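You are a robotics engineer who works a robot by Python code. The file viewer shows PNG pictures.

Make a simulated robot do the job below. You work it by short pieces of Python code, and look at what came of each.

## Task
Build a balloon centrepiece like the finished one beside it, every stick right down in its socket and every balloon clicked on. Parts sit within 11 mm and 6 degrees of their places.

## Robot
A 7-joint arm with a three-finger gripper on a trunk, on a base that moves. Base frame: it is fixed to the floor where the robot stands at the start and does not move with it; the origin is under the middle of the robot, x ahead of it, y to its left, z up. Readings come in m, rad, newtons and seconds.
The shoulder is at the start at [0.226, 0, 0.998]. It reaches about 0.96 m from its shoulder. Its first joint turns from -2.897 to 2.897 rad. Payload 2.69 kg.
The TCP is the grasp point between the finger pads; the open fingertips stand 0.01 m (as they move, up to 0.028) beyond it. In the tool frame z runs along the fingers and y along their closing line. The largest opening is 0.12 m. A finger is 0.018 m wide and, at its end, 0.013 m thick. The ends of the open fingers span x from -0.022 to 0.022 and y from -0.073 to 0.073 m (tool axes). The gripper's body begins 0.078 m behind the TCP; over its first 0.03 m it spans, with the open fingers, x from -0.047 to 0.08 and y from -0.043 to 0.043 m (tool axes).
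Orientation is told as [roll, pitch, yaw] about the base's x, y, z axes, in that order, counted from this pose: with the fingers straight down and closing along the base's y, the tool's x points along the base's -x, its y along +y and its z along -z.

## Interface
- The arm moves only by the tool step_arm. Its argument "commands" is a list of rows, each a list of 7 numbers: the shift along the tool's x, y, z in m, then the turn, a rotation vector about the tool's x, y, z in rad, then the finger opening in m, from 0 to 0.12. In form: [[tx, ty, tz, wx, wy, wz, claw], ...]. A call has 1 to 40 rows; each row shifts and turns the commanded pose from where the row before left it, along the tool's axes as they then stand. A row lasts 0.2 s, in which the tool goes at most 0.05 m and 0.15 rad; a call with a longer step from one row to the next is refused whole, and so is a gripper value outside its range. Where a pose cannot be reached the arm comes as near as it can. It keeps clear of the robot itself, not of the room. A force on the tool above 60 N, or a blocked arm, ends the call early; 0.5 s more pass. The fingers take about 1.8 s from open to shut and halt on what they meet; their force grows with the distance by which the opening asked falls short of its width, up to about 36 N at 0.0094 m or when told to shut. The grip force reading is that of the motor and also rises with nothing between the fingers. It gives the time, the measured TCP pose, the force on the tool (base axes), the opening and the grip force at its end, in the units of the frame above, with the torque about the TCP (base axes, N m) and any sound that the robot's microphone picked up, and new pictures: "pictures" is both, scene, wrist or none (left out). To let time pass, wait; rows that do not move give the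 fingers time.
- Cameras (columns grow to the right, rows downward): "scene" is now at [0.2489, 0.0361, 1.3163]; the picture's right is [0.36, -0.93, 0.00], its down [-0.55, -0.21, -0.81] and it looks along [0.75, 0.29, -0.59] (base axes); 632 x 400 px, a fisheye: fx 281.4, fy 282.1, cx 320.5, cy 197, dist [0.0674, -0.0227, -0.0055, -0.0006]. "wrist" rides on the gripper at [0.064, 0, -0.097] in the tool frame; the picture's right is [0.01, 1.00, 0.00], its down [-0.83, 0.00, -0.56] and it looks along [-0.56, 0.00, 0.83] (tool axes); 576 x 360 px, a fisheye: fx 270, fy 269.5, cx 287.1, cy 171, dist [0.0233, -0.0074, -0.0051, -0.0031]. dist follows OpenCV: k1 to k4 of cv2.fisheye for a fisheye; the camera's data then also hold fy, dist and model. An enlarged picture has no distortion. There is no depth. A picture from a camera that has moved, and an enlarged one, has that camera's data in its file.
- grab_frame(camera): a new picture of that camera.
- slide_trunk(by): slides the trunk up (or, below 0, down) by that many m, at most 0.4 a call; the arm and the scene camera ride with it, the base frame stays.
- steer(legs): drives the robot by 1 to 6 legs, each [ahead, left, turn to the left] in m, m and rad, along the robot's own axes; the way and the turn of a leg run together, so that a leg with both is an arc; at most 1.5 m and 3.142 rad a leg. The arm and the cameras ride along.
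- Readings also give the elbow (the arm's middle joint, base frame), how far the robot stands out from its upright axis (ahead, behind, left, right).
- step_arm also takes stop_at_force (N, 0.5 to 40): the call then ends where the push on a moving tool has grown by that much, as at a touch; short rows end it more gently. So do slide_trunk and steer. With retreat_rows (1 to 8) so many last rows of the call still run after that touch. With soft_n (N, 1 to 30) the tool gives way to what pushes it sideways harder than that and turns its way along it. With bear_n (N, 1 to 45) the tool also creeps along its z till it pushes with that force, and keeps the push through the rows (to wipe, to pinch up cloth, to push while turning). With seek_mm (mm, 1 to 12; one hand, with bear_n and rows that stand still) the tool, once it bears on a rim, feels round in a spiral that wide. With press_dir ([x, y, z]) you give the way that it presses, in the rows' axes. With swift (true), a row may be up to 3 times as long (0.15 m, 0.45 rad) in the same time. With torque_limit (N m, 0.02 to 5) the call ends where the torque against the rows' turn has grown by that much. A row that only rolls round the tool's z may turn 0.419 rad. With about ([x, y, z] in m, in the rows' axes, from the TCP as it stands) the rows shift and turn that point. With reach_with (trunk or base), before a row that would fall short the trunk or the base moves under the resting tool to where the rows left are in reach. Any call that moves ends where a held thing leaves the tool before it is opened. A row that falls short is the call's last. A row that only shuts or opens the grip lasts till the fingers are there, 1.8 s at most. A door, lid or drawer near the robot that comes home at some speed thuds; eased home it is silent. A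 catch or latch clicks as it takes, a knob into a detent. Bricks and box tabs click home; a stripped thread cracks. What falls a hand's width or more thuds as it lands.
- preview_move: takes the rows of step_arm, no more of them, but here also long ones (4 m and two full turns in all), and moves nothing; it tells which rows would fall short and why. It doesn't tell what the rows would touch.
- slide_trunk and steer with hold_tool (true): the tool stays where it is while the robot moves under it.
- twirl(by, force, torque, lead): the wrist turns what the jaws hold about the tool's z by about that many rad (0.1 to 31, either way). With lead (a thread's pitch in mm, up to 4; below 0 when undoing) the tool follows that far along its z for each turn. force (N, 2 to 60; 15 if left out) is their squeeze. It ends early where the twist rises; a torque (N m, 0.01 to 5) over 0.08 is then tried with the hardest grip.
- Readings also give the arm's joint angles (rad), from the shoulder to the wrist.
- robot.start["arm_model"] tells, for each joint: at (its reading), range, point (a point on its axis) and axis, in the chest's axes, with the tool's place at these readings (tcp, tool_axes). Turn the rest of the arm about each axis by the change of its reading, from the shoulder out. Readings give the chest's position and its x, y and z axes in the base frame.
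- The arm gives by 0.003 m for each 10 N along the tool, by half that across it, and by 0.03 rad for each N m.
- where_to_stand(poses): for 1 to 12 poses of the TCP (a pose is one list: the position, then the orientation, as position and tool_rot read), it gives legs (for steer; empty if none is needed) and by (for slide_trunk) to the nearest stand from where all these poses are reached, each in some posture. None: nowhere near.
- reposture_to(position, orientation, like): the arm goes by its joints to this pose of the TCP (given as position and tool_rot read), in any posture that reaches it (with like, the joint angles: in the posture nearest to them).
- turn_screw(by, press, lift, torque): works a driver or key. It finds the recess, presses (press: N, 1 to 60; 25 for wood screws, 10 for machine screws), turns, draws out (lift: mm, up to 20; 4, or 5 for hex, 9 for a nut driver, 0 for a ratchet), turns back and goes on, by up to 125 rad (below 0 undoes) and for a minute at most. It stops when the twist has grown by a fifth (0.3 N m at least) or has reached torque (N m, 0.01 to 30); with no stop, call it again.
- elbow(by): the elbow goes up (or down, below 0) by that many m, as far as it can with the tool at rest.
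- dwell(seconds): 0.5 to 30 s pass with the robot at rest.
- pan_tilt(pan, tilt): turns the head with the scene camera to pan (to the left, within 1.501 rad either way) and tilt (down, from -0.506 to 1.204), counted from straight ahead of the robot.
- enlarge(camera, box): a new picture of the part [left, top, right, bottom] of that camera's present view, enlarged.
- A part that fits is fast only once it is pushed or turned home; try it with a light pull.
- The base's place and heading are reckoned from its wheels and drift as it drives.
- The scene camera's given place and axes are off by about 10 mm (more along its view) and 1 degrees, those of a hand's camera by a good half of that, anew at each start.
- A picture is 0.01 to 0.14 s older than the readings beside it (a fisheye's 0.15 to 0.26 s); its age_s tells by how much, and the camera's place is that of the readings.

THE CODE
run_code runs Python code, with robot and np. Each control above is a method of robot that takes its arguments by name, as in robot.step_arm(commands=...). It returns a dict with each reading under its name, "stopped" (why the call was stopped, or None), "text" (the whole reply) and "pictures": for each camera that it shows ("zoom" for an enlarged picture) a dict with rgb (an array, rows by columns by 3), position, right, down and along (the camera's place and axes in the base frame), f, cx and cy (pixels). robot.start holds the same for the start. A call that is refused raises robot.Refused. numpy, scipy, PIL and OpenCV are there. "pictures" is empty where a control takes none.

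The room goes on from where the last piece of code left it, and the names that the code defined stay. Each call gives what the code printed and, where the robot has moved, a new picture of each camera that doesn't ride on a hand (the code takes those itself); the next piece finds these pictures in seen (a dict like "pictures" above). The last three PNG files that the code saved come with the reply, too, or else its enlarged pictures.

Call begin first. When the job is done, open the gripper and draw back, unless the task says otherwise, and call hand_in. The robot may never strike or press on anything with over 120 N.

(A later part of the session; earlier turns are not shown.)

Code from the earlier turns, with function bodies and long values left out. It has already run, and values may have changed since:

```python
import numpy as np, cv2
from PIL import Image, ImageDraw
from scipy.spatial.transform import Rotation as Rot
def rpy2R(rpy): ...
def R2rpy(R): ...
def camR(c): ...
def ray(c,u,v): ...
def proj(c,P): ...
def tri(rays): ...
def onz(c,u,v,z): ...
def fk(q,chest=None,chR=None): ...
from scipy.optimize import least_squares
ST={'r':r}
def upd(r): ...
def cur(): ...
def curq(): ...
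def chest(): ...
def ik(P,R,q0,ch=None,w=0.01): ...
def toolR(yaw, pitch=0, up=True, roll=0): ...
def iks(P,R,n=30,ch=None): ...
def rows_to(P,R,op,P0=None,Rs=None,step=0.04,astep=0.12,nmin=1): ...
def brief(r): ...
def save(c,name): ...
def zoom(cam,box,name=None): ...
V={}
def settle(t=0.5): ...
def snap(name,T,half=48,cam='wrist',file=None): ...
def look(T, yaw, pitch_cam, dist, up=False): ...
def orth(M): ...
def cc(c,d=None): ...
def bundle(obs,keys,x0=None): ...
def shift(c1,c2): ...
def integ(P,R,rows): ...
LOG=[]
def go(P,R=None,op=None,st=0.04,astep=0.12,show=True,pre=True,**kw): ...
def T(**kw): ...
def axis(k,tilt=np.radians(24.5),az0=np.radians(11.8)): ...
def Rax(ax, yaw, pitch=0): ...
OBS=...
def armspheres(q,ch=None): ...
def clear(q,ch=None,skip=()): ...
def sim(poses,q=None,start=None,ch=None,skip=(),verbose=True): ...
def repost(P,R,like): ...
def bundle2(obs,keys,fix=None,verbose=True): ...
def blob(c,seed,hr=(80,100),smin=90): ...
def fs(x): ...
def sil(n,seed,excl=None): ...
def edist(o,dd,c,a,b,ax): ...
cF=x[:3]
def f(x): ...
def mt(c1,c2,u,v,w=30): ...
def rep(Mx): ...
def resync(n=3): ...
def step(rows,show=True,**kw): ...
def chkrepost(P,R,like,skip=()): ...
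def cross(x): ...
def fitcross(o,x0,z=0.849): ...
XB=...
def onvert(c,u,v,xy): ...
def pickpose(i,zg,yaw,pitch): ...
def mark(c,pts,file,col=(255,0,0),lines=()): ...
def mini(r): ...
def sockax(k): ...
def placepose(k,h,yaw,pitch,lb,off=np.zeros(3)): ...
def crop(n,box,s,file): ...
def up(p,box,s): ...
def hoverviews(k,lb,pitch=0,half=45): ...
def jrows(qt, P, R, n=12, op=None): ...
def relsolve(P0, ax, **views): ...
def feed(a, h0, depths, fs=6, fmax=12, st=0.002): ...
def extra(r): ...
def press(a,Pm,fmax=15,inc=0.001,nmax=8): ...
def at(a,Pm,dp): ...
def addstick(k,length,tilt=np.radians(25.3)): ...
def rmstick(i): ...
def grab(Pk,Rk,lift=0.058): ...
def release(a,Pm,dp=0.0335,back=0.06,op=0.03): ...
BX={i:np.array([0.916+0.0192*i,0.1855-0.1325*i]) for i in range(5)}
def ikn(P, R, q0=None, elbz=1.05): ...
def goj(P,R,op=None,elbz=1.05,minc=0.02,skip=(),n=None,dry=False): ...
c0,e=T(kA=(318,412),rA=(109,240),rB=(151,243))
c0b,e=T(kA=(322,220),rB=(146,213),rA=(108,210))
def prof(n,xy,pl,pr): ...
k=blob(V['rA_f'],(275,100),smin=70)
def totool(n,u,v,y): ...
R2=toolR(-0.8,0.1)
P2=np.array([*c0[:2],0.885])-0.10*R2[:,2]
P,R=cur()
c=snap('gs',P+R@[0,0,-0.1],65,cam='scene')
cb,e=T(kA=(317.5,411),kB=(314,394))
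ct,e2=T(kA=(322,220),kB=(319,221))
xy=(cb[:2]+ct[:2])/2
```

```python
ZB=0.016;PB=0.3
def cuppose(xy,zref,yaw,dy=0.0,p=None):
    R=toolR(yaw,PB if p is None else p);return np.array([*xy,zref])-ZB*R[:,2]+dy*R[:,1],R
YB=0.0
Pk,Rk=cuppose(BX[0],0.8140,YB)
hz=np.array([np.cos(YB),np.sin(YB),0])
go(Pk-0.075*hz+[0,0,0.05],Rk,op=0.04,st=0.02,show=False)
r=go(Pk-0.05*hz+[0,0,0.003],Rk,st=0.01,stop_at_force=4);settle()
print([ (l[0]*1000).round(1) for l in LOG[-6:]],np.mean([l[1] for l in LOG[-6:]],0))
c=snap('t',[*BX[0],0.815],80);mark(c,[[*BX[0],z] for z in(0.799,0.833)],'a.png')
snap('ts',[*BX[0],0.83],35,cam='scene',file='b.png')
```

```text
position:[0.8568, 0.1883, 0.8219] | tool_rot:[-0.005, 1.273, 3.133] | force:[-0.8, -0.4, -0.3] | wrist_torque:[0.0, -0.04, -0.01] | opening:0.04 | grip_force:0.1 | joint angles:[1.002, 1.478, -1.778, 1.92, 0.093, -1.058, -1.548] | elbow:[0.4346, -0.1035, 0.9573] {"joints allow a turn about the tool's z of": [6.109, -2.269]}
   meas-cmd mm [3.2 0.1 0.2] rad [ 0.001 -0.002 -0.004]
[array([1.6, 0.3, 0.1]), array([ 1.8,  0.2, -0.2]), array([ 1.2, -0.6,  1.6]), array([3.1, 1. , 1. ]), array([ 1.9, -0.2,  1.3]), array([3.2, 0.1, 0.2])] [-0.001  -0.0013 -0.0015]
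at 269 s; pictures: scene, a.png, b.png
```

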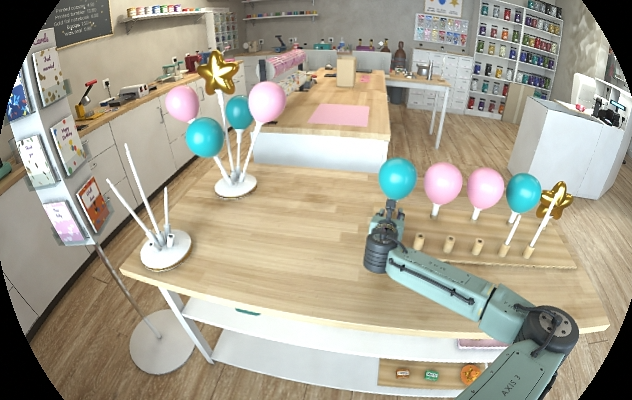

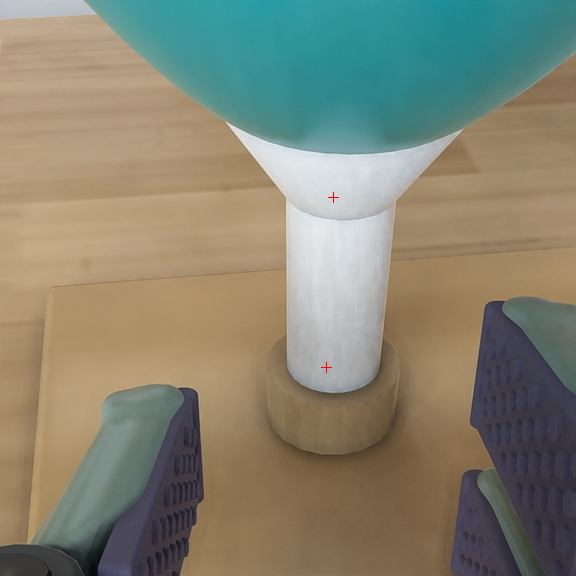

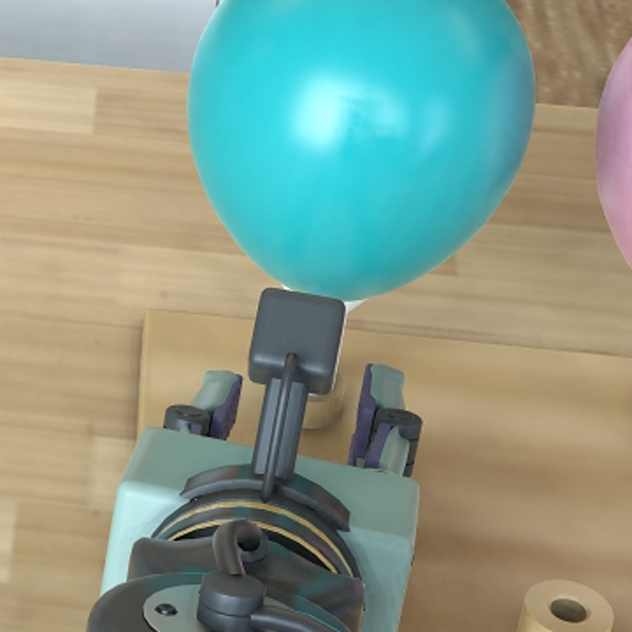

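```python
resync(6)
# mean camera mount in the tool frame, to measure in the hand without reading noise
mp=[];mr=[]
for n,c in V.items():
    if c.get('cam')=='wrist' and n.endswith('_f'):
        P,R=c['tcp'];mp.append(R.T@(c['position']-P));mr.append(R.T@orth(camR(c)))
MP=np.mean(mp,0);MR=orth(np.mean(mr,0));print(MP,len(mp))
def ct(c):
    # the camera in tool axes
    if isinstance(c,str): c=V[c]
    o=dict(c);o['position']=MP;o['right'],o['down'],o['along']=MR.T;return cc(o)
def tool_on_z(c,u,v,z):
    o,dd=ray(ct(c),u,v);return o+dd*(z-o[2])/dd[2]
BX[0]=np.array([0.9185,0.1871])
Pk,Rk=cuppose(BX[0],0.8140,YB)
r=go(Pk-0.035*hz,Rk,st=0.005,stop_at_force=3,show=False);mini(r)
r=go(Pk,Rk,st=0.005,stop_at_force=3);settle()
c=snap('t',[*BX[0],0.815],80);mark(c,[[*BX[0],z] for z in(0.799,0.833)],'a.png')
snap('ts',[*BX[0],0.86],35,cam='scene',file='b.png')
```

```text
[ 0.0639 -0.     -0.0965] 33
ok F [-0.8, 0.2, 0.7] T [0.0, 0.02, 0.02] P [0.8681, 0.1875, 0.8188] op 0.04 grip 0.1 {}
position:[0.9027, 0.187, 0.8186] | tool_rot:[-0.008, 1.273, 3.131] | force:[0.9, -0.4, 0.1] | wrist_torque:[-0.02, 0.04, -0.02] | opening:0.04 | grip_force:0.0 | joint angles:[0.922, 1.475, -1.778, 1.737, 0.105, -0.955, -1.548] | elbow:[0.4509, -0.0873, 0.962] {"joints allow a turn about the tool's z of": [6.283, -2.443]}
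   meas-cmd mm [-0.5 -0.1 -0.1] rad [ 0.002 -0.002 -0.003]
at 272 s; pictures: scene, a.png, b.png
```

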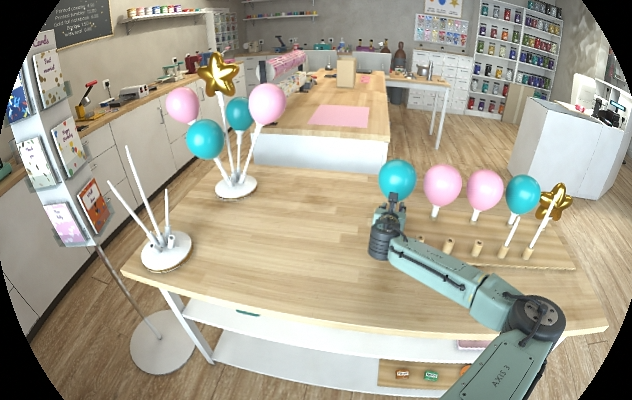

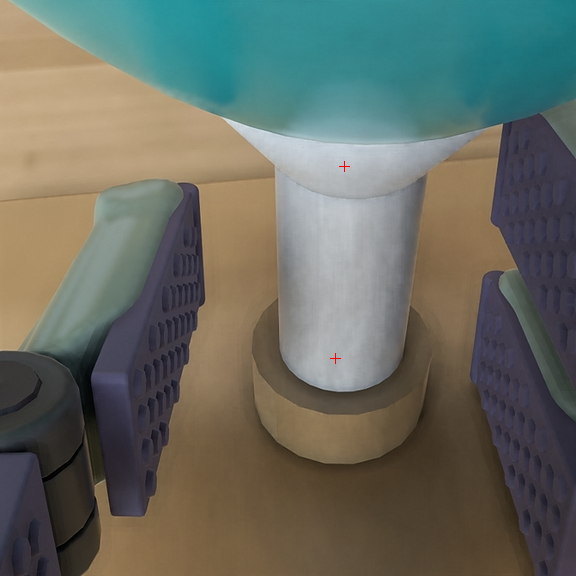

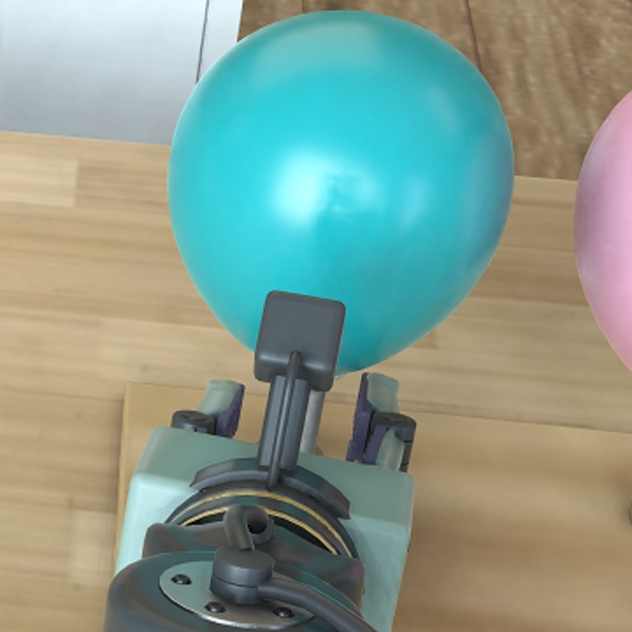

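```python
def Ft(r): 
    R=ST['cmd'][1];return (R.T@np.array(r['mean force'])).round(1),(R.T@np.array(r['wrist_torque'])).round(2)
go(*cuppose(BX[0],0.8140,YB,0.002),show=False)
r=step([[0,0,0,0,0,0,0.025]],show=False);r=settle();print(Ft(r),r['opening'],r['grip_force'])
snap('t',[*BX[0],0.815],80,file='a.png')
for dy in (0.003,0.004,0.005,0.006):
    go(*cuppose(BX[0],0.8140,YB,dy),show=False);r=settle();print(dy,Ft(r),r['opening'],r['grip_force'],r['position'])
    if abs(Ft(r)[0][1])>2.2: break
snap('t',[*BX[0],0.815],80,file='b.png')
```

```text
(array([-0.1,  0. ,  0.2]), array([-0.02,  0.  ,  0.01])) 0.0249 0.1
0.003 (array([0.4, 0.1, 0.5]), array([-0.01, -0.  , -0.03])) 0.0249 0.1 [0.9036, 0.1849, 0.8172]
0.004 (array([ 0. , -0.1,  0.1]), array([-0.02, -0.02, -0.02])) 0.0249 0.1 [0.9018, 0.184, 0.8183]
0.005 (array([-0.4, -0.2,  0.1]), array([-0.01,  0.03,  0.  ])) 0.0249 0.2 [0.9042, 0.1825, 0.8179]
0.006 (array([ 0.1, -1.9,  0.3]), array([0.03, 0.  , 0.01])) 0.0251 0.9 [0.9034, 0.1823, 0.8173]
at 278 s; pictures: scene, a.png, b.png
```

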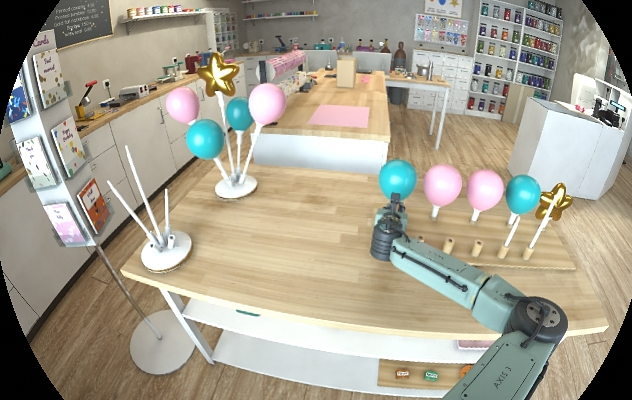

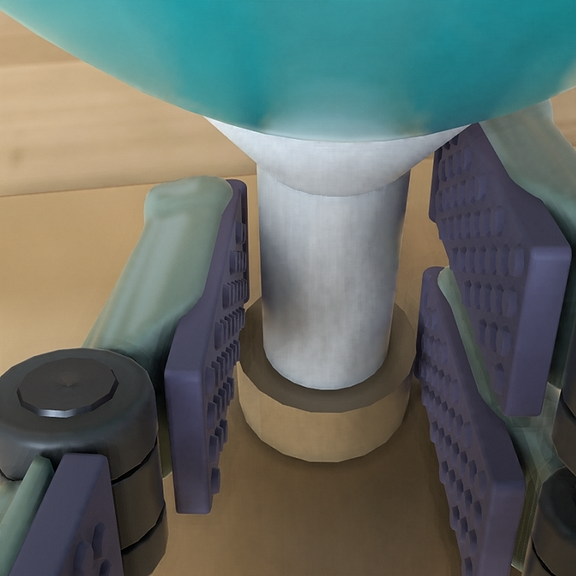

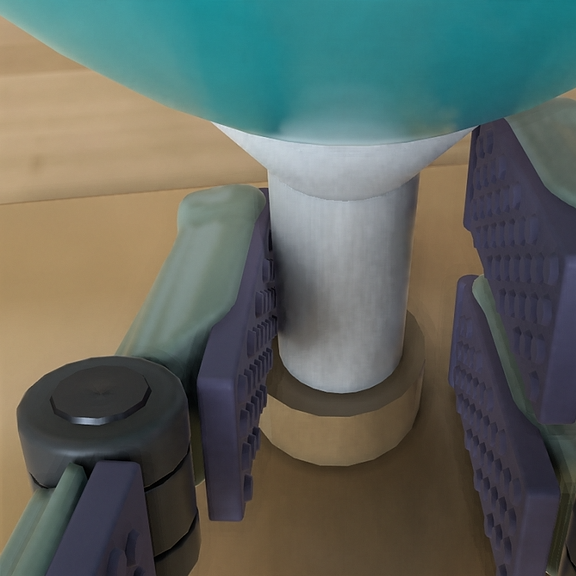

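```python
go(*cuppose(BX[0],0.8140,YB,0.0063),show=False)
for dz,fn in ((0.003,'a.png'),(0.006,'b.png'),(0.009,'c.png')):
    go(*cuppose(BX[0],0.8140+dz,YB,0.0063),st=0.001,show=False);r=settle();print(dz,Ft(r),r['opening'],r['grip_force'],r['position'])
    snap('t',[*BX[0],0.815+dz],80,file=fn)
```

```text
0.003 (array([-1.6, -2.6,  0.6]), array([0.06, 0.  , 0.01])) 0.0251 1.5 [0.9034, 0.1829, 0.8198]
0.006 (array([-1.9, -2.9,  0.3]), array([ 0.07, -0.01, -0.01])) 0.0251 2.0 [0.9036, 0.182, 0.8225]
0.009 (array([-1.3, -2.3,  0.2]), array([ 0.04, -0.07, -0.  ])) 0.0251 1.1 [0.9037, 0.1818, 0.8275]
at 283 s; pictures: scene, a.png, b.png, c.png
```

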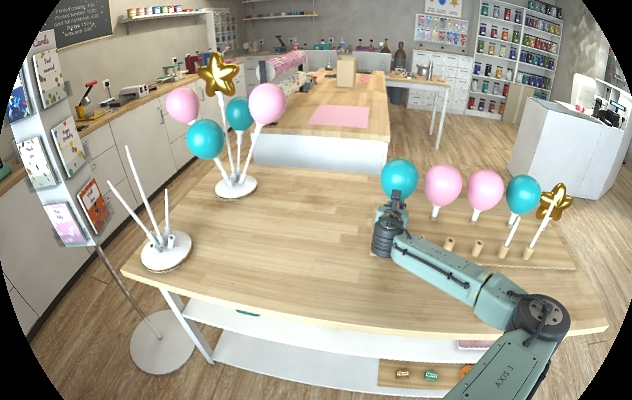

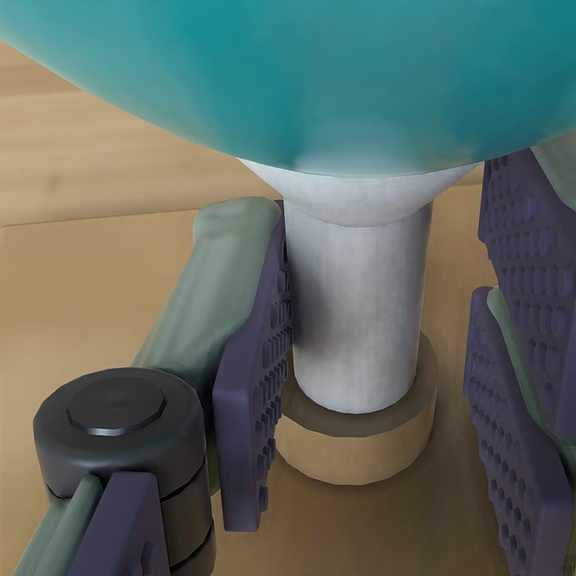

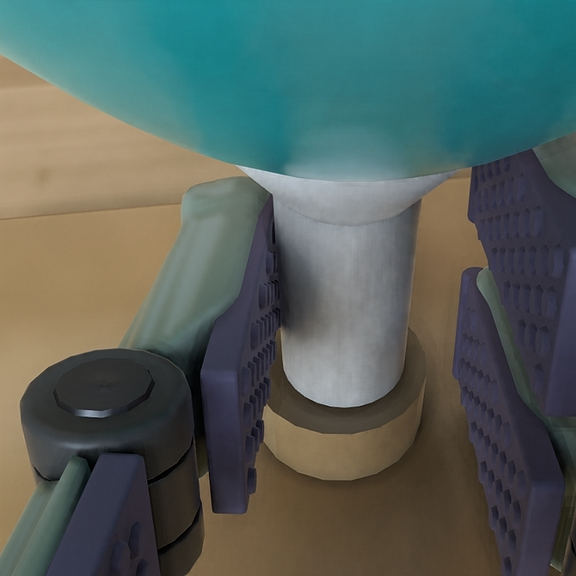

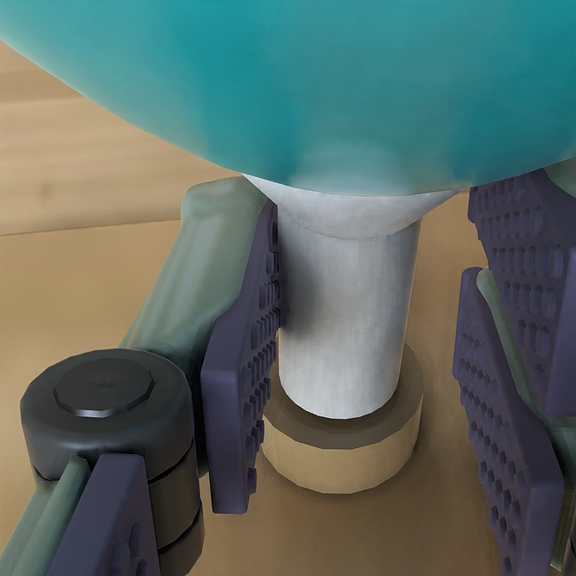

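```python
go(*cuppose(BX[0],0.8160,YB,0.004),st=0.002,show=False)
r=step([[0,0,0,0,0,0,0.0228]],show=False);r=settle();print(Ft(r),r['opening'],r['grip_force'])
snap('t',[*BX[0],0.817],80,file='a.png')
for zr,fn in ((0.820,None),(0.823,'b.png'),(0.826,'c.png')):
    go(*cuppose(BX[0],zr,YB,0.004),st=0.001,show=False);r=settle();print(zr,Ft(r),r['opening'],r['grip_force'],r['position'])
    if fn: snap('t',[*BX[0],zr],80,file=fn)
    if np.linalg.norm(r['mean force'])>5: break
```

```text
(array([-0.3, -0.3, -0.2]), array([-0.01, -0.02,  0.  ])) 0.0225 0.0
0.82 (array([-0.1, -0.2,  0.1]), array([-0.03, -0.02, -0.02])) 0.0228 0.1 [0.9024, 0.1834, 0.8251]
0.823 (array([-1.1, -0.4,  0.2]), array([ 0.02, -0.02,  0.04])) 0.0234 0.3 [0.904, 0.1841, 0.8279]
0.826 (array([-0.4, -0.3,  0.2]), array([ 0.01, -0.  , -0.  ])) 0.0229 0.2 [0.9047, 0.184, 0.8313]
at 289 s; pictures: scene, a.png, b.png, c.png
```

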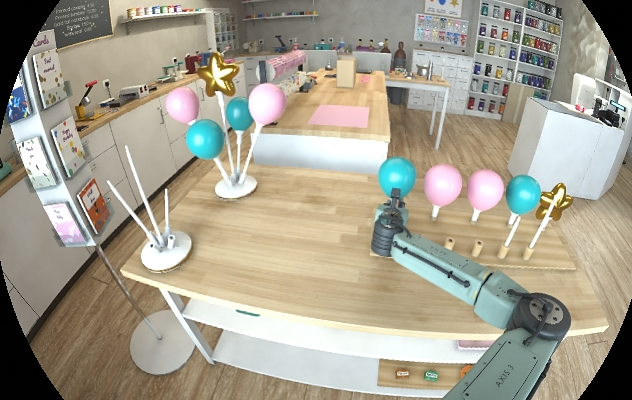

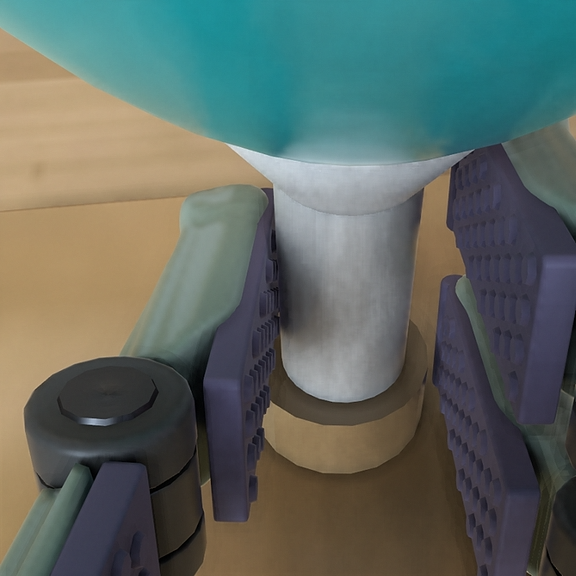

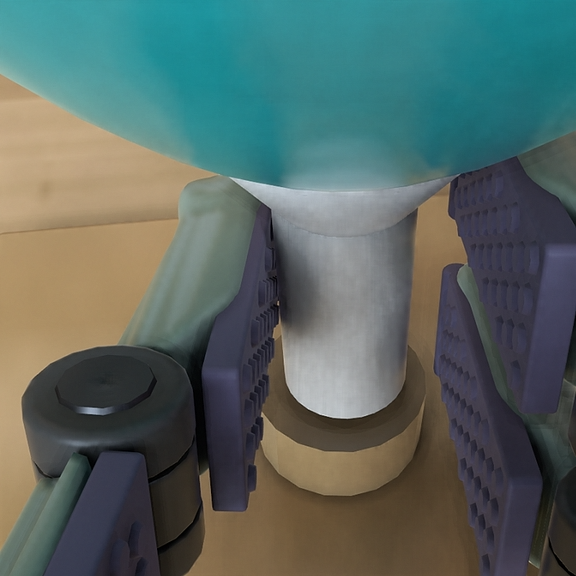

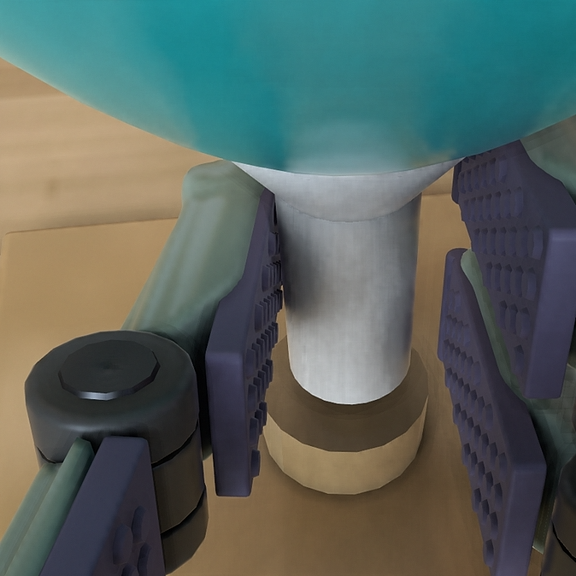

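```python
def cuppose2(xy,zref,yaw,dy,roll,p=None):
    R=toolR(yaw,PB if p is None else p);ref=np.array([*xy,zref])+dy*R[:,1]
    R=Rot.from_rotvec(roll*np.array([np.cos(yaw),np.sin(yaw),0])).as_matrix()@R
    return ref-ZB*R[:,2],R
go(*cuppose2(BX[0],0.8275,YB,0.0025,0.09),astep=0.03,show=False);r=settle();print(Ft(r),r['opening'],r['grip_force'])
snap('t',[*BX[0],0.826],80,file='a.png')
r=step([[0,0,0,0,0,0,0.016]],show=False);r=settle();print(Ft(r),r['opening'],r['grip_force'],extra(r))
snap('t',[*BX[0],0.826],80,file='b.png')
```

```text
(array([-0.2, -0. ,  0.2]), array([ 0.02, -0.01, -0.02])) 0.0222 0.1
(array([-0.3, -0.8, -0.1]), array([ 0.02, -0.03,  0.06])) 0.022 19.0
at 292 s; pictures: scene, a.png, b.png
```

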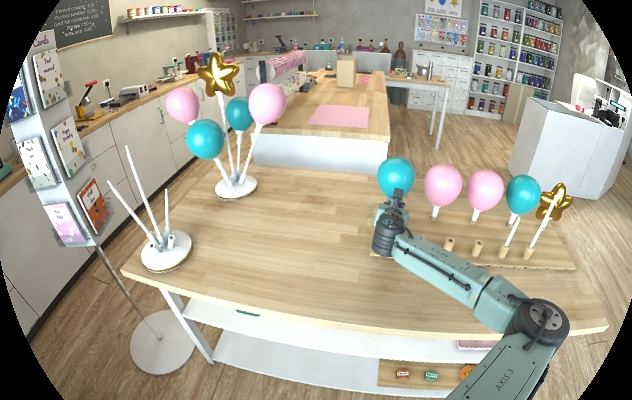

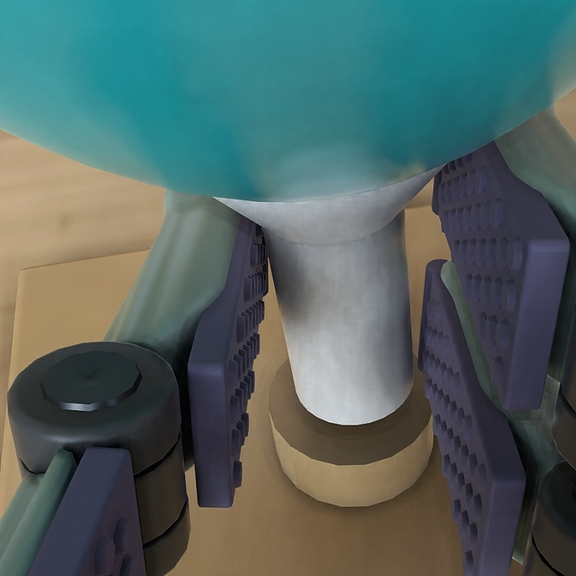

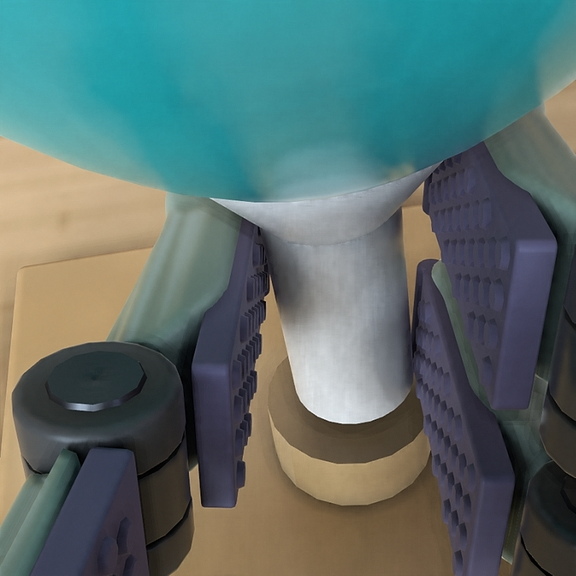

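```python
P,R=ST['cmd']
for dz in (0.006,0.014,0.035):
    r=go(P+[0,0,dz],st=0.002,stop_at_force=5,show=False);r2=settle();print(dz,r['stopped'],Ft(r2),r2['opening'],r2['grip_force'])
    if r['stopped']: break
snap('gA',cur()[0]+ZB*cur()[1][:,2]-[0,0,0.015],90,file='a.png');save(V['gA_f'],'c.png')
snap('ts',[*BX[0],0.92],45,cam='scene',file='b.png')
```

```text
0.006 None (array([-0.5, -1.3,  1.3]), array([0.03, 0.03, 0.05])) 0.022 19.4
0.014 None (array([-0.1,  0. , -0.2]), array([ 0.01, -0.01, -0.  ])) 0.022 19.6
0.035 None (array([-0.5,  0.1,  0.1]), array([-0.  ,  0.03, -0.02])) 0.022 19.6
at 299 s; pictures: scene, a.png, c.png, b.png
```

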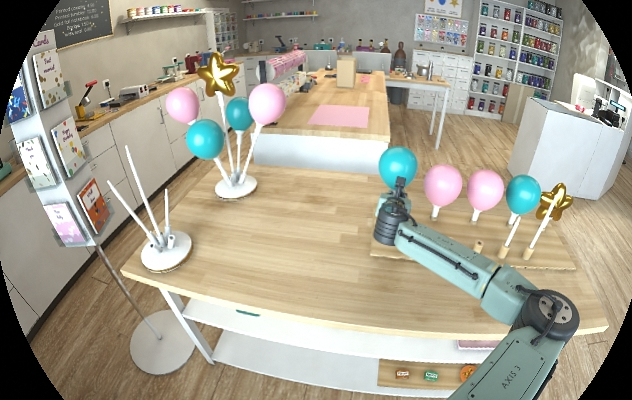

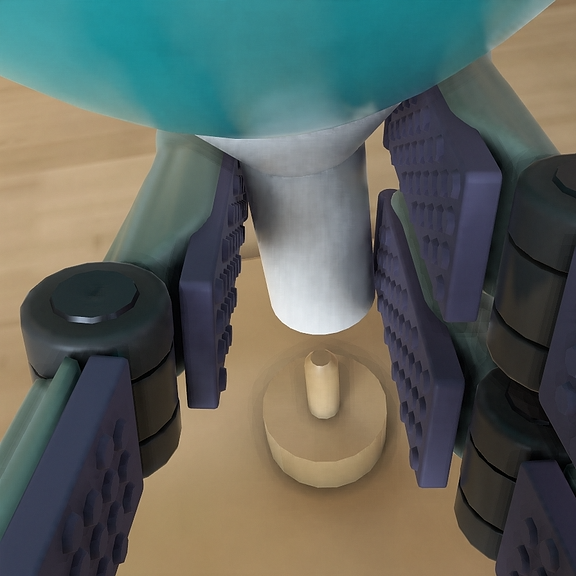

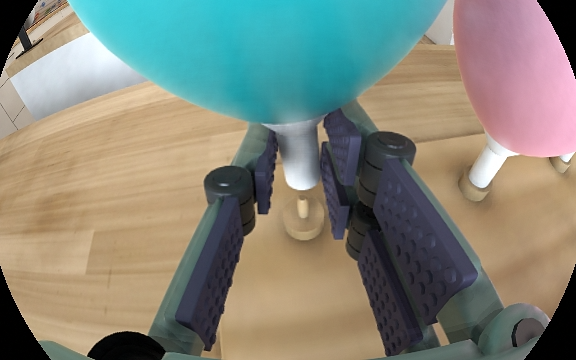

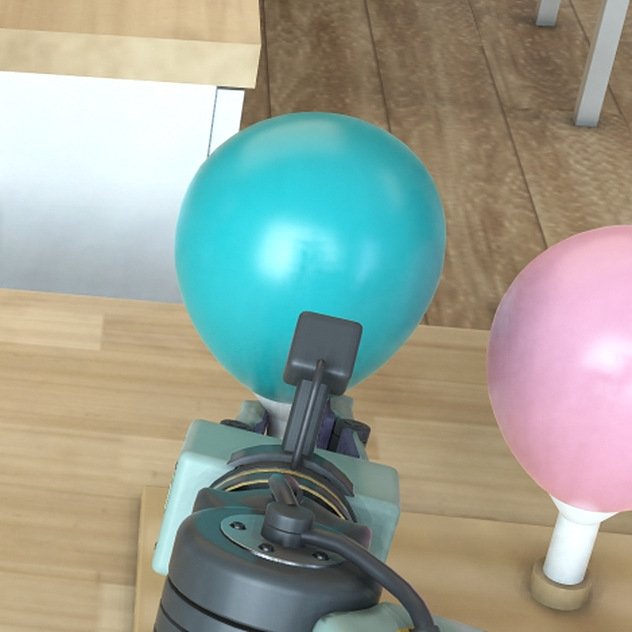

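```python
del OBS['bal0']
P,R=ST['cmd']
go(P+[-0.06,0.02,0.06],st=0.025,show=False)
goj([0.76,0.28,0.98],toolR(0.7,0.3,roll=0.09))
goj([0.60,0.52,0.98],toolR(1.75,0.3,roll=0.17));r=settle();print(r['opening'],r['grip_force'])
P,R=cur()
snap('gW',P+ZB*R[:,2],80,file='a.png')
snap('gS',P+[0,0,0.06],55,cam='scene',file='b.png')
```

```text
goj [ 1.21  2.03 -1.7   2.11  0.26 -0.24 -1.31] err 0.0000 elbow [ 0.36 -0.13  1.16] (0.098, 'fing-bal1') 10 every row is in reach
   now [1.223, 1.89, -1.62, 2.11, 0.614, -0.297, -1.768] [0.3652, -0.1436, 1.1134] None
goj [ 0.74  1.84 -1.65  1.83 -0.1   0.55 -1.19] err 0.0000 elbow [ 0.48 -0.02  1.09] (0.172, 'fing-table') 10 every row is in reach
   now [0.716, 1.983, -1.766, 1.838, 0.241, 0.555, -1.45] [0.4714, -0.0083, 1.136] None
0.022 18.9
at 306 s; pictures: scene, a.png, b.png
```

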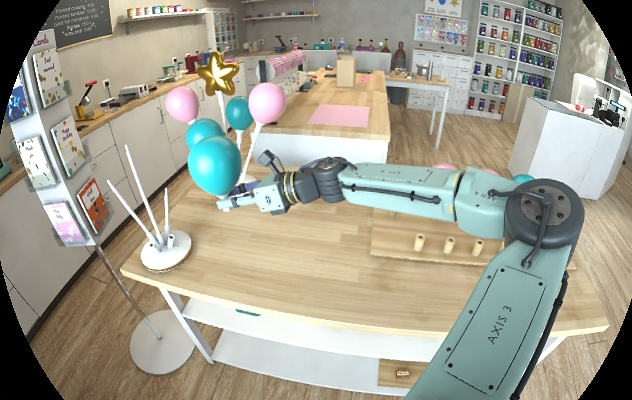

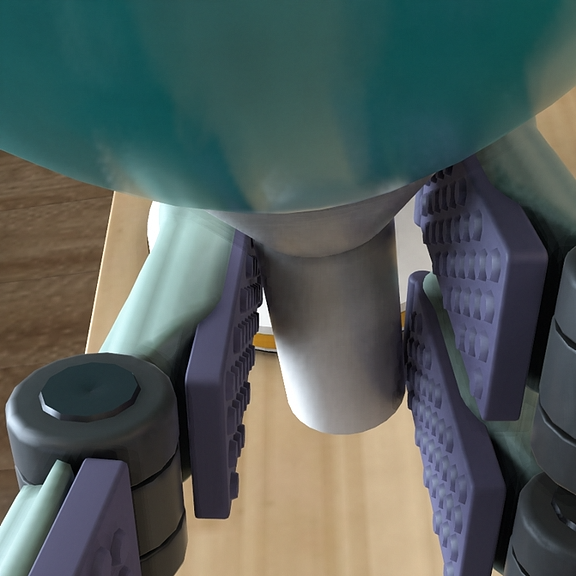

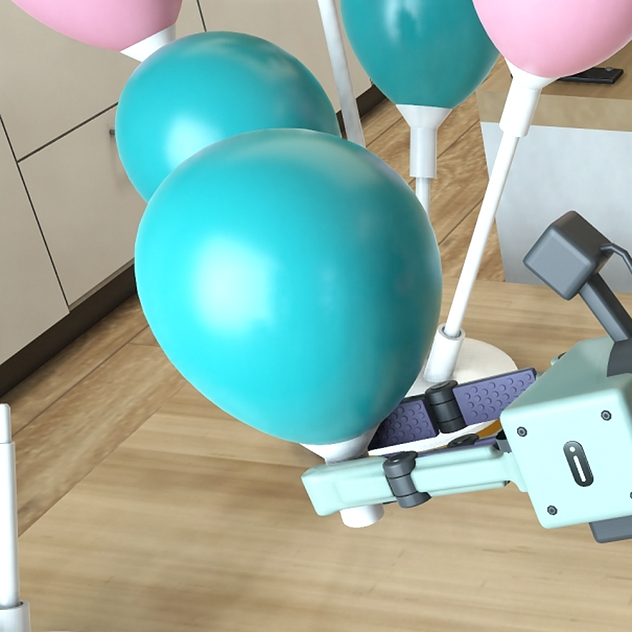

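```python
def rays(c,pts): 
    o=np.array(c['position'],float);return o,np.array([ray(c,*p)[1] for p in pts])
def eggd(o,D,b,a,pr):
    ss=np.linspace(0.055,pr[0],40);rho=pr[1]+pr[2]*(ss-pr[0])+pr[3]*(ss-pr[0])**2
    C=b+ss[:,None]*a-o
    return (np.linalg.norm(np.cross(D[:,None,:],C[None]),axis=2)-rho).min(1)
def silpts(n,seed,hr=(80,100),smin=70,excl=None,stepn=5):
    k=blob(V[n],seed,hr,smin);H,W=V[n]['rgb'].shape[:2]
    k=k[(k[:,0]>2)&(k[:,1]>2)&(k[:,0]<W-3)&(k[:,1]<H-3)]
    if excl: k=k[~excl(k)]
    ctr=np.array(seed);return (k+0.5*(k-ctr)/np.linalg.norm(k-ctr,axis=1)[:,None])[::stepn]
b0=np.array([0.9185,0.1871,0.7995]);ez=np.array([0,0,1.])
DS=[rays(cc('rA'),silpts('rA',(105,120),excl=lambda k:k[:,1]>195)),rays(cc('kAw'),silpts('kAw',(300,150),excl=lambda k:k[:,1]>235))]
s=least_squares(lambda p:np.concatenate([eggd(o,D,b0+[0,p[4+i],0],ez,p) for i,(o,D) in enumerate(DS)]),[0.118,0.055,0.2,-4,0,0],loss='soft_l1',f_scale=0.0005,x_scale=[.01,.01,.1,1,.001,.001])
EGG=s.x[:4];print(s.x,np.median(abs(s.fun)))
def scene_in_tool(n):
    P,R=V[n]['tcp'];c=cc(n);o=dict(c);o['position']=R.T@(c['position']-P)
    o['right'],o['down'],o['along']=(R.T@camR(c)).T;return o
def circd(o,D,ctr,a,r):
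    t=((ctr-o)@a)/(D@a);Q=o+D*t[:,None];return (np.linalg.norm(Q-ctr,axis=1)-r)*np.abs(D@a)
def lined(o,D,b,a,r):
    n=np.cross(D,a);n/=np.linalg.norm(n,axis=1)[:,None];return np.abs(n@(b-o))-r
def fitheld(items,x0=(-0.022,0,0.02,-0.15,-0.3)):
    def ax(x): v=np.array([1,x[3],x[4]]);return v/np.linalg.norm(v)
    RS=[(kind,*rays(c,pts),w) for kind,c,pts,w in items]
    def f(x,split=False):
        b=x[:3];a=ax(x);out=[]
        for kind,o,D,w in RS:
            e=eggd(o,D,b,a,EGG) if kind=='egg' else lined(o,D,b,a,0.009) if kind=='side' else circd(o,D,b+a*(0.0338 if kind=='top' else 0),a,0.009)
            out.append(e if split else e/w)
        return out if split else np.concatenate(out)
    s=least_squares(f,x0,loss='soft_l1',x_scale=[.001]*3+[.01]*2)
    a=ax(s.x);print('cup bottom',s.x[:3],'axis',a,'lean deg',np.degrees(np.arcsin(a[1:])).round(1),'res mm',[round(float(np.median(np.abs(e)))*1000,2) for e in f(s.x,True)])
    return s.x[:3],a
W_=ct('gW');S_=scene_in_tool('gS')
items=[('side',W_,[(265,290),(286,390),(396,240),(402,350)],2e-4),('bot',W_,[(300,420),(320,431),(345,434),(375,427),(398,408)],2e-4),('top',W_,[(290,254),(320,257),(355,250)],3e-4),
('egg',ct('gW_f'),silpts('gW_f',(270,50),smin=60,excl=lambda k:(k[:,1]>105)|(k[:,0]>450),stepn=12),1.5e-3),
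('egg',S_,[(135,262),(150,205),(200,153),(280,128),(360,147),(420,200),(441,280),(425,360),(160,350),(210,405),(260,432)],8e-4),('bot',S_,[(345,523),(362,528),(380,520)],1.5e-3)]
HB,HA=fitheld(items)
```

```text
[  0.1186   0.0558   0.128  -12.7433  -0.0002   0.0014] 0.0002946565397545786
cup bottom [-0.0211  0.0019  0.0234] axis [ 0.9564 -0.1445 -0.2539] lean deg [ -8.3 -14.7] res mm [0.17, 0.04, 0.17, 2.03, 1.41, 1.63]
at 306 s; pictures: none, as the robot has not moved
```

```python
fitheld(items[:3]);fitheld(items[:4]);fitheld(items[:3]+items[4:])
def drawcup(c,b,a,file,rgb):
    im=Image.fromarray(rgb);dr=ImageDraw.Draw(im)
    e1=np.cross(a,[0,1,0.1]);e1/=np.linalg.norm(e1);e2=np.cross(a,e1)
    for s_,r_ in [(0,0.009),(0.0338,0.009),(0.0435,0.017),(EGG[0]-0.003,EGG[1])]:
        pts=[tuple(proj(c,b+a*s_+r_*(np.cos(t)*e1+np.sin(t)*e2))) for t in np.linspace(0,2*np.pi,50)];dr.line(pts,fill=(255,0,0))
    dr.line([*proj(c,b),*proj(c,b+a*0.175)],fill=(255,255,0));im.save(file)
drawcup(W_,HB,HA,'a.png',V['gW']['rgb']);drawcup(S_,HB,HA,'b.png',V['gS']['rgb'])
```

```text
cup bottom [-0.0229  0.002   0.0255] axis [ 0.9645 -0.1322 -0.2286] lean deg [ -7.6 -13.2] res mm [0.04, 0.03, 0.09]
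cup bottom [-0.0226  0.0021  0.025 ] axis [ 0.9626 -0.1497 -0.2257] lean deg [ -8.6 -13. ] res mm [0.17, 0.04, 0.15, 1.61]
cup bottom [-0.0214  0.0019  0.024 ] axis [ 0.9538 -0.1403 -0.2657] lean deg [ -8.1 -15.4] res mm [0.14, 0.06, 0.45, 1.07, 1.33]
at 306 s; pictures: a.png, b.png
```

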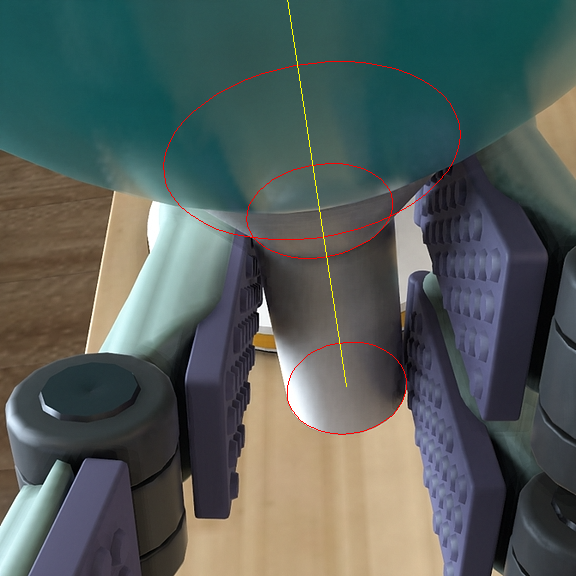

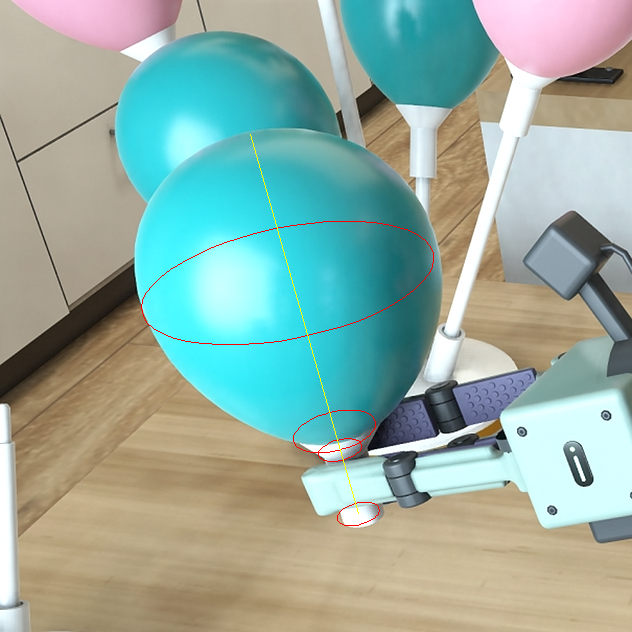

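```python
HB=np.array([-0.022,0.002,0.0243]);HA=np.array([1,-0.148,-0.262]);HA/=np.linalg.norm(HA)
HELD={'on':True,'b':HB,'a':HA}
def Rheld(ax,yaw,ha):
    # tool orientation that lays the held axis on ax, tool z heading yaw
    R1=Rot.align_vectors([ax],[ha])[0].as_matrix()
    def f(t):
        z=Rot.from_rotvec(ax*t[0]).as_matrix()@R1[:,2];return [np.angle(np.exp(1j*(np.arctan2(z[1],z[0])-yaw)))]
    t0=min(np.linspace(-np.pi,np.pi,37),key=lambda t:abs(f([t])[0]))
    return Rot.from_rotvec(ax*least_squares(f,[t0]).x[0]).as_matrix()@R1
def cupto(Pb,ax,yaw):
    R=Rheld(ax,yaw,HELD['a']);return Pb-R@HELD['b'],R
_as=armspheres
def armspheres(q,ch=None):
    S=_as(q,ch)
    if HELD['on']:
        c,C=ch if ch is not None else chest();t,R,p=fk(q,c,C)
        S.append(('held',t+R@(HELD['b']+HELD['a']*0.118),HELD.get('r',0.056)))
    return S
OBS['mF']=(cF,0.0565)
ST_TILT=np.radians(25.3);PIN=0.021
def stickax(k): return axis(k,ST_TILT,XB[3])
SL=dict(K=0.087,F=0.087,L=0.167,R=0.167,C=0.248)
def tip(k): return cross(XB)[k]+stickax(k)*(SL[k]+PIN)
uu=np.array([np.cos(XB[3]),np.sin(XB[3]),0]);vv=np.array([-uu[1],uu[0],0])
a=stickax('K');yw=1.45
path=[cupto(tip('K')+a*0.01-0.16*vv-0.06*uu+[0,0,0.02],a,yw+0.1),cupto(tip('K')+a*0.005-0.03*uu+[0,0,0.025],a,yw),cupto(tip('K')+a*0.005-0.012*uu+[0,0,0.006],a,yw),cupto(tip('K')+a*0.004,a,yw),cupto(tip('K')-a*PIN,a,yw)]
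sim(path,skip=('myK',))
for P,R in path:
    bc=P+R@(HB+HA*0.118);print('balloon gap %.4f cam gap %.4f'%(np.linalg.norm(bc-cF)-0.112,np.linalg.norm(P+R@[0.066,0,-0.1]-cF)-0.056-0.025))
```

```text
q [ 0.53  2.16 -1.83  1.82  0.43  0.29 -0.97] elb [0.47 0.06 1.19] clear (0.063, 'held-mF') err 0.0000 jump 0.15
q [ 0.02  2.16 -2.03  1.48 -0.1   0.14 -0.26] elb [0.47 0.21 1.19] clear (0.025, 'held-mF') err 0.0001 jump 0.18
q [ 0.01  2.1  -2.03  1.42 -0.12  0.16 -0.29] elb [0.49 0.21 1.17] clear (0.015, 'held-mF') err 0.0000 jump 0.07
q [ 0.    2.07 -2.03  1.38 -0.13  0.18 -0.31] elb [0.49 0.22 1.16] clear (0.004, 'held-mF') err 0.0000 jump 0.04
q [ 0.01  2.04 -2.03  1.43 -0.14  0.12 -0.32] elb [0.49 0.22 1.15] clear (0.011, 'held-mF') err 0.0000 jump 0.06
balloon gap 0.0634 cam gap 0.1720
balloon gap 0.0349 cam gap 0.0793
balloon gap 0.0153 cam gap 0.0562
balloon gap 0.0050 cam gap 0.0432
balloon gap 0.0112 cam gap 0.0496
at 306 s; pictures: none, as the robot has not moved
```

```python
yw=1.55
path=[cupto(tip('K')+a*0.01-0.16*vv-0.06*uu+[0,0,0.02],a,yw+0.1),cupto(tip('K')+a*0.005-0.03*uu+[0,0,0.025],a,yw),cupto(tip('K')+a*0.005-0.012*uu+[0,0,0.006],a,yw)]
goj(*path[0],elbz=1.03)
r=go(*path[1],st=0.02,show=False);mini(r);print(r['joint angles'])
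r=go(*path[2],st=0.005,stop_at_force=2);settle()
def tipviews(k,wh=70,sh=22):
    P,R=cur();b=P+R@HELD['b'];a=stickax(k)
    c=snap('hw',tip(k),wh);mark(c,[tip(k),tip(k)-a*PIN,b],'a.png')
    print('wrist pred tip',proj(cc(c),tip(k)).round(0),'shoulder',proj(cc(c),tip(k)-a*PIN).round(0),'cup',proj(cc(c),b).round(0))
    c=snap('hs',tip(k),sh,cam='scene');mark(c,[tip(k),tip(k)-a*PIN,b],'b.png')
    print('scene pred tip',proj(cc(c),tip(k)).round(0),'shoulder',proj(cc(c),tip(k)-a*PIN).round(0),'cup',proj(cc(c),b).round(0))
    snap('hb',tip(k)+a*0.04,60,cam='scene',file='c.png')
tipviews('K')
```

```text
goj [ 0.56  1.92 -1.67  1.75 -0.16  0.39 -0.56] err 0.0000 elbow [0.5  0.04 1.12] (0.063, 'held-mF') 11 every row is in reach
   now [0.534, 2.053, -1.787, 1.751, 0.262, 0.396, -0.902] [0.4834, 0.051, 1.1537] None
ok F [-0.9, -0.8, 0.2] T [-0.03, 0.01, -0.02] P [0.6095, 0.7575, 1.0007] op 0.022 grip 18.1 {}
[0.04, 2.107, -2.007, 1.426, 0.248, 0.239, -0.679]
position:[0.6261, 0.7596, 0.9798] | tool_rot:[-0.966, 0.883, -2.676] | force:[-0.2, 0.4, 0.3] | wrist_torque:[0.02, 0.0, -0.01] | opening:0.022 | grip_force:18.9 | joint angles:[0.023, 2.047, -2.018, 1.365, 0.223, 0.262, -0.702] | elbow:[0.4939, 0.2133, 1.1476] {"joints allow a turn about the tool's z of": [4.014, -3.316]}
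   meas-cmd mm [-1.2 -0.  -1.3] rad [ 0.002 -0.001 -0.004]
wrist pred tip [338. 277.] shoulder [342. 369.] cup [242. 295.]
scene pred tip [351. 350.] shoulder [353. 418.] cup [316. 344.]
at 313 s; pictures: scene, a.png, b.png, c.png
```

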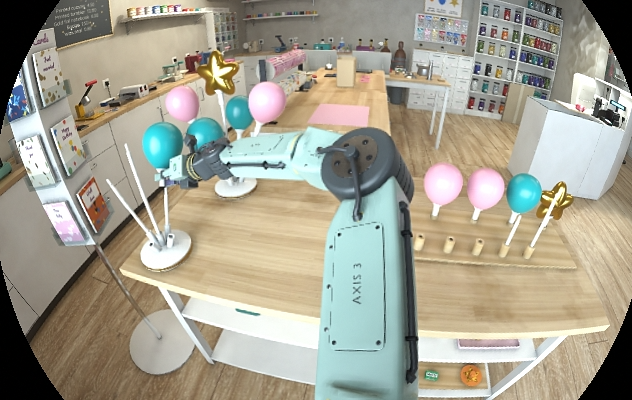

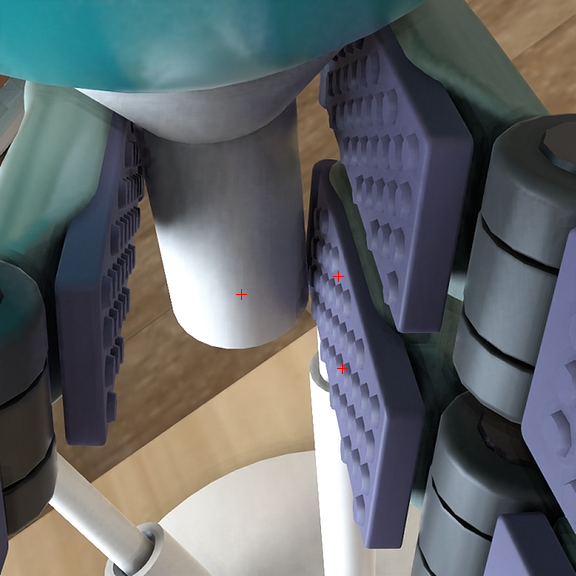

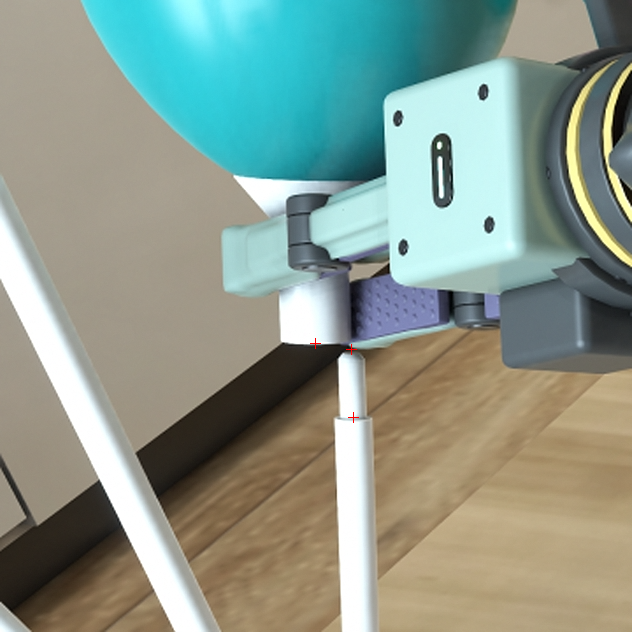

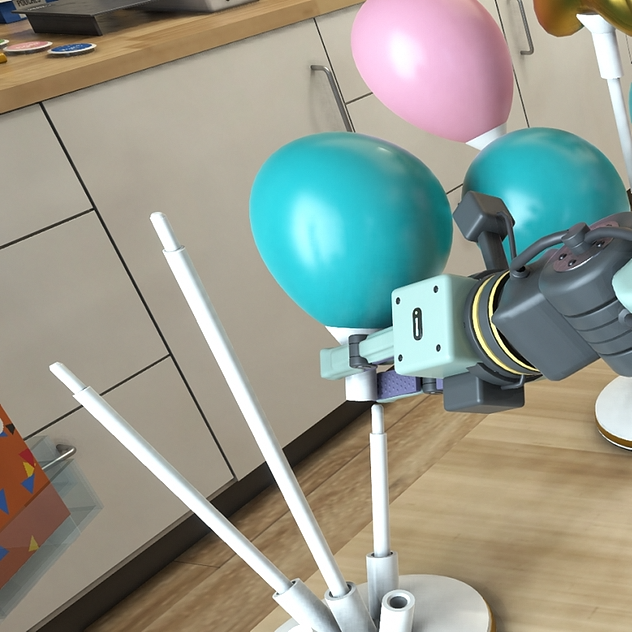

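```python
r=go(*cupto(tip('K')+a*0.005,a,yw),st=0.003,stop_at_force=2);settle()
tipviews('K',55,18)
```

```text
position:[0.6384, 0.7623, 0.9747] | tool_rot:[-0.969, 0.883, -2.675] | force:[1.3, -0.1, 0.0] | wrist_torque:[0.02, 0.01, -0.02] | opening:0.022 | grip_force:18.9 | joint angles:[0.009, 2.021, -2.028, 1.314, 0.211, 0.291, -0.707] | elbow:[0.495, 0.2163, 1.1401] {"joints allow a turn about the tool's z of": [4.189, -3.142]}
   meas-cmd mm [-0.8  0.6 -0.4] rad [ 0.004  0.    -0.001]
wrist pred tip [356. 277.] shoulder [374. 393.] cup [343. 244.]
scene pred tip [347. 349.] shoulder [350. 417.] cup [343. 334.]
at 315 s; pictures: scene, a.png, b.png, c.png
```

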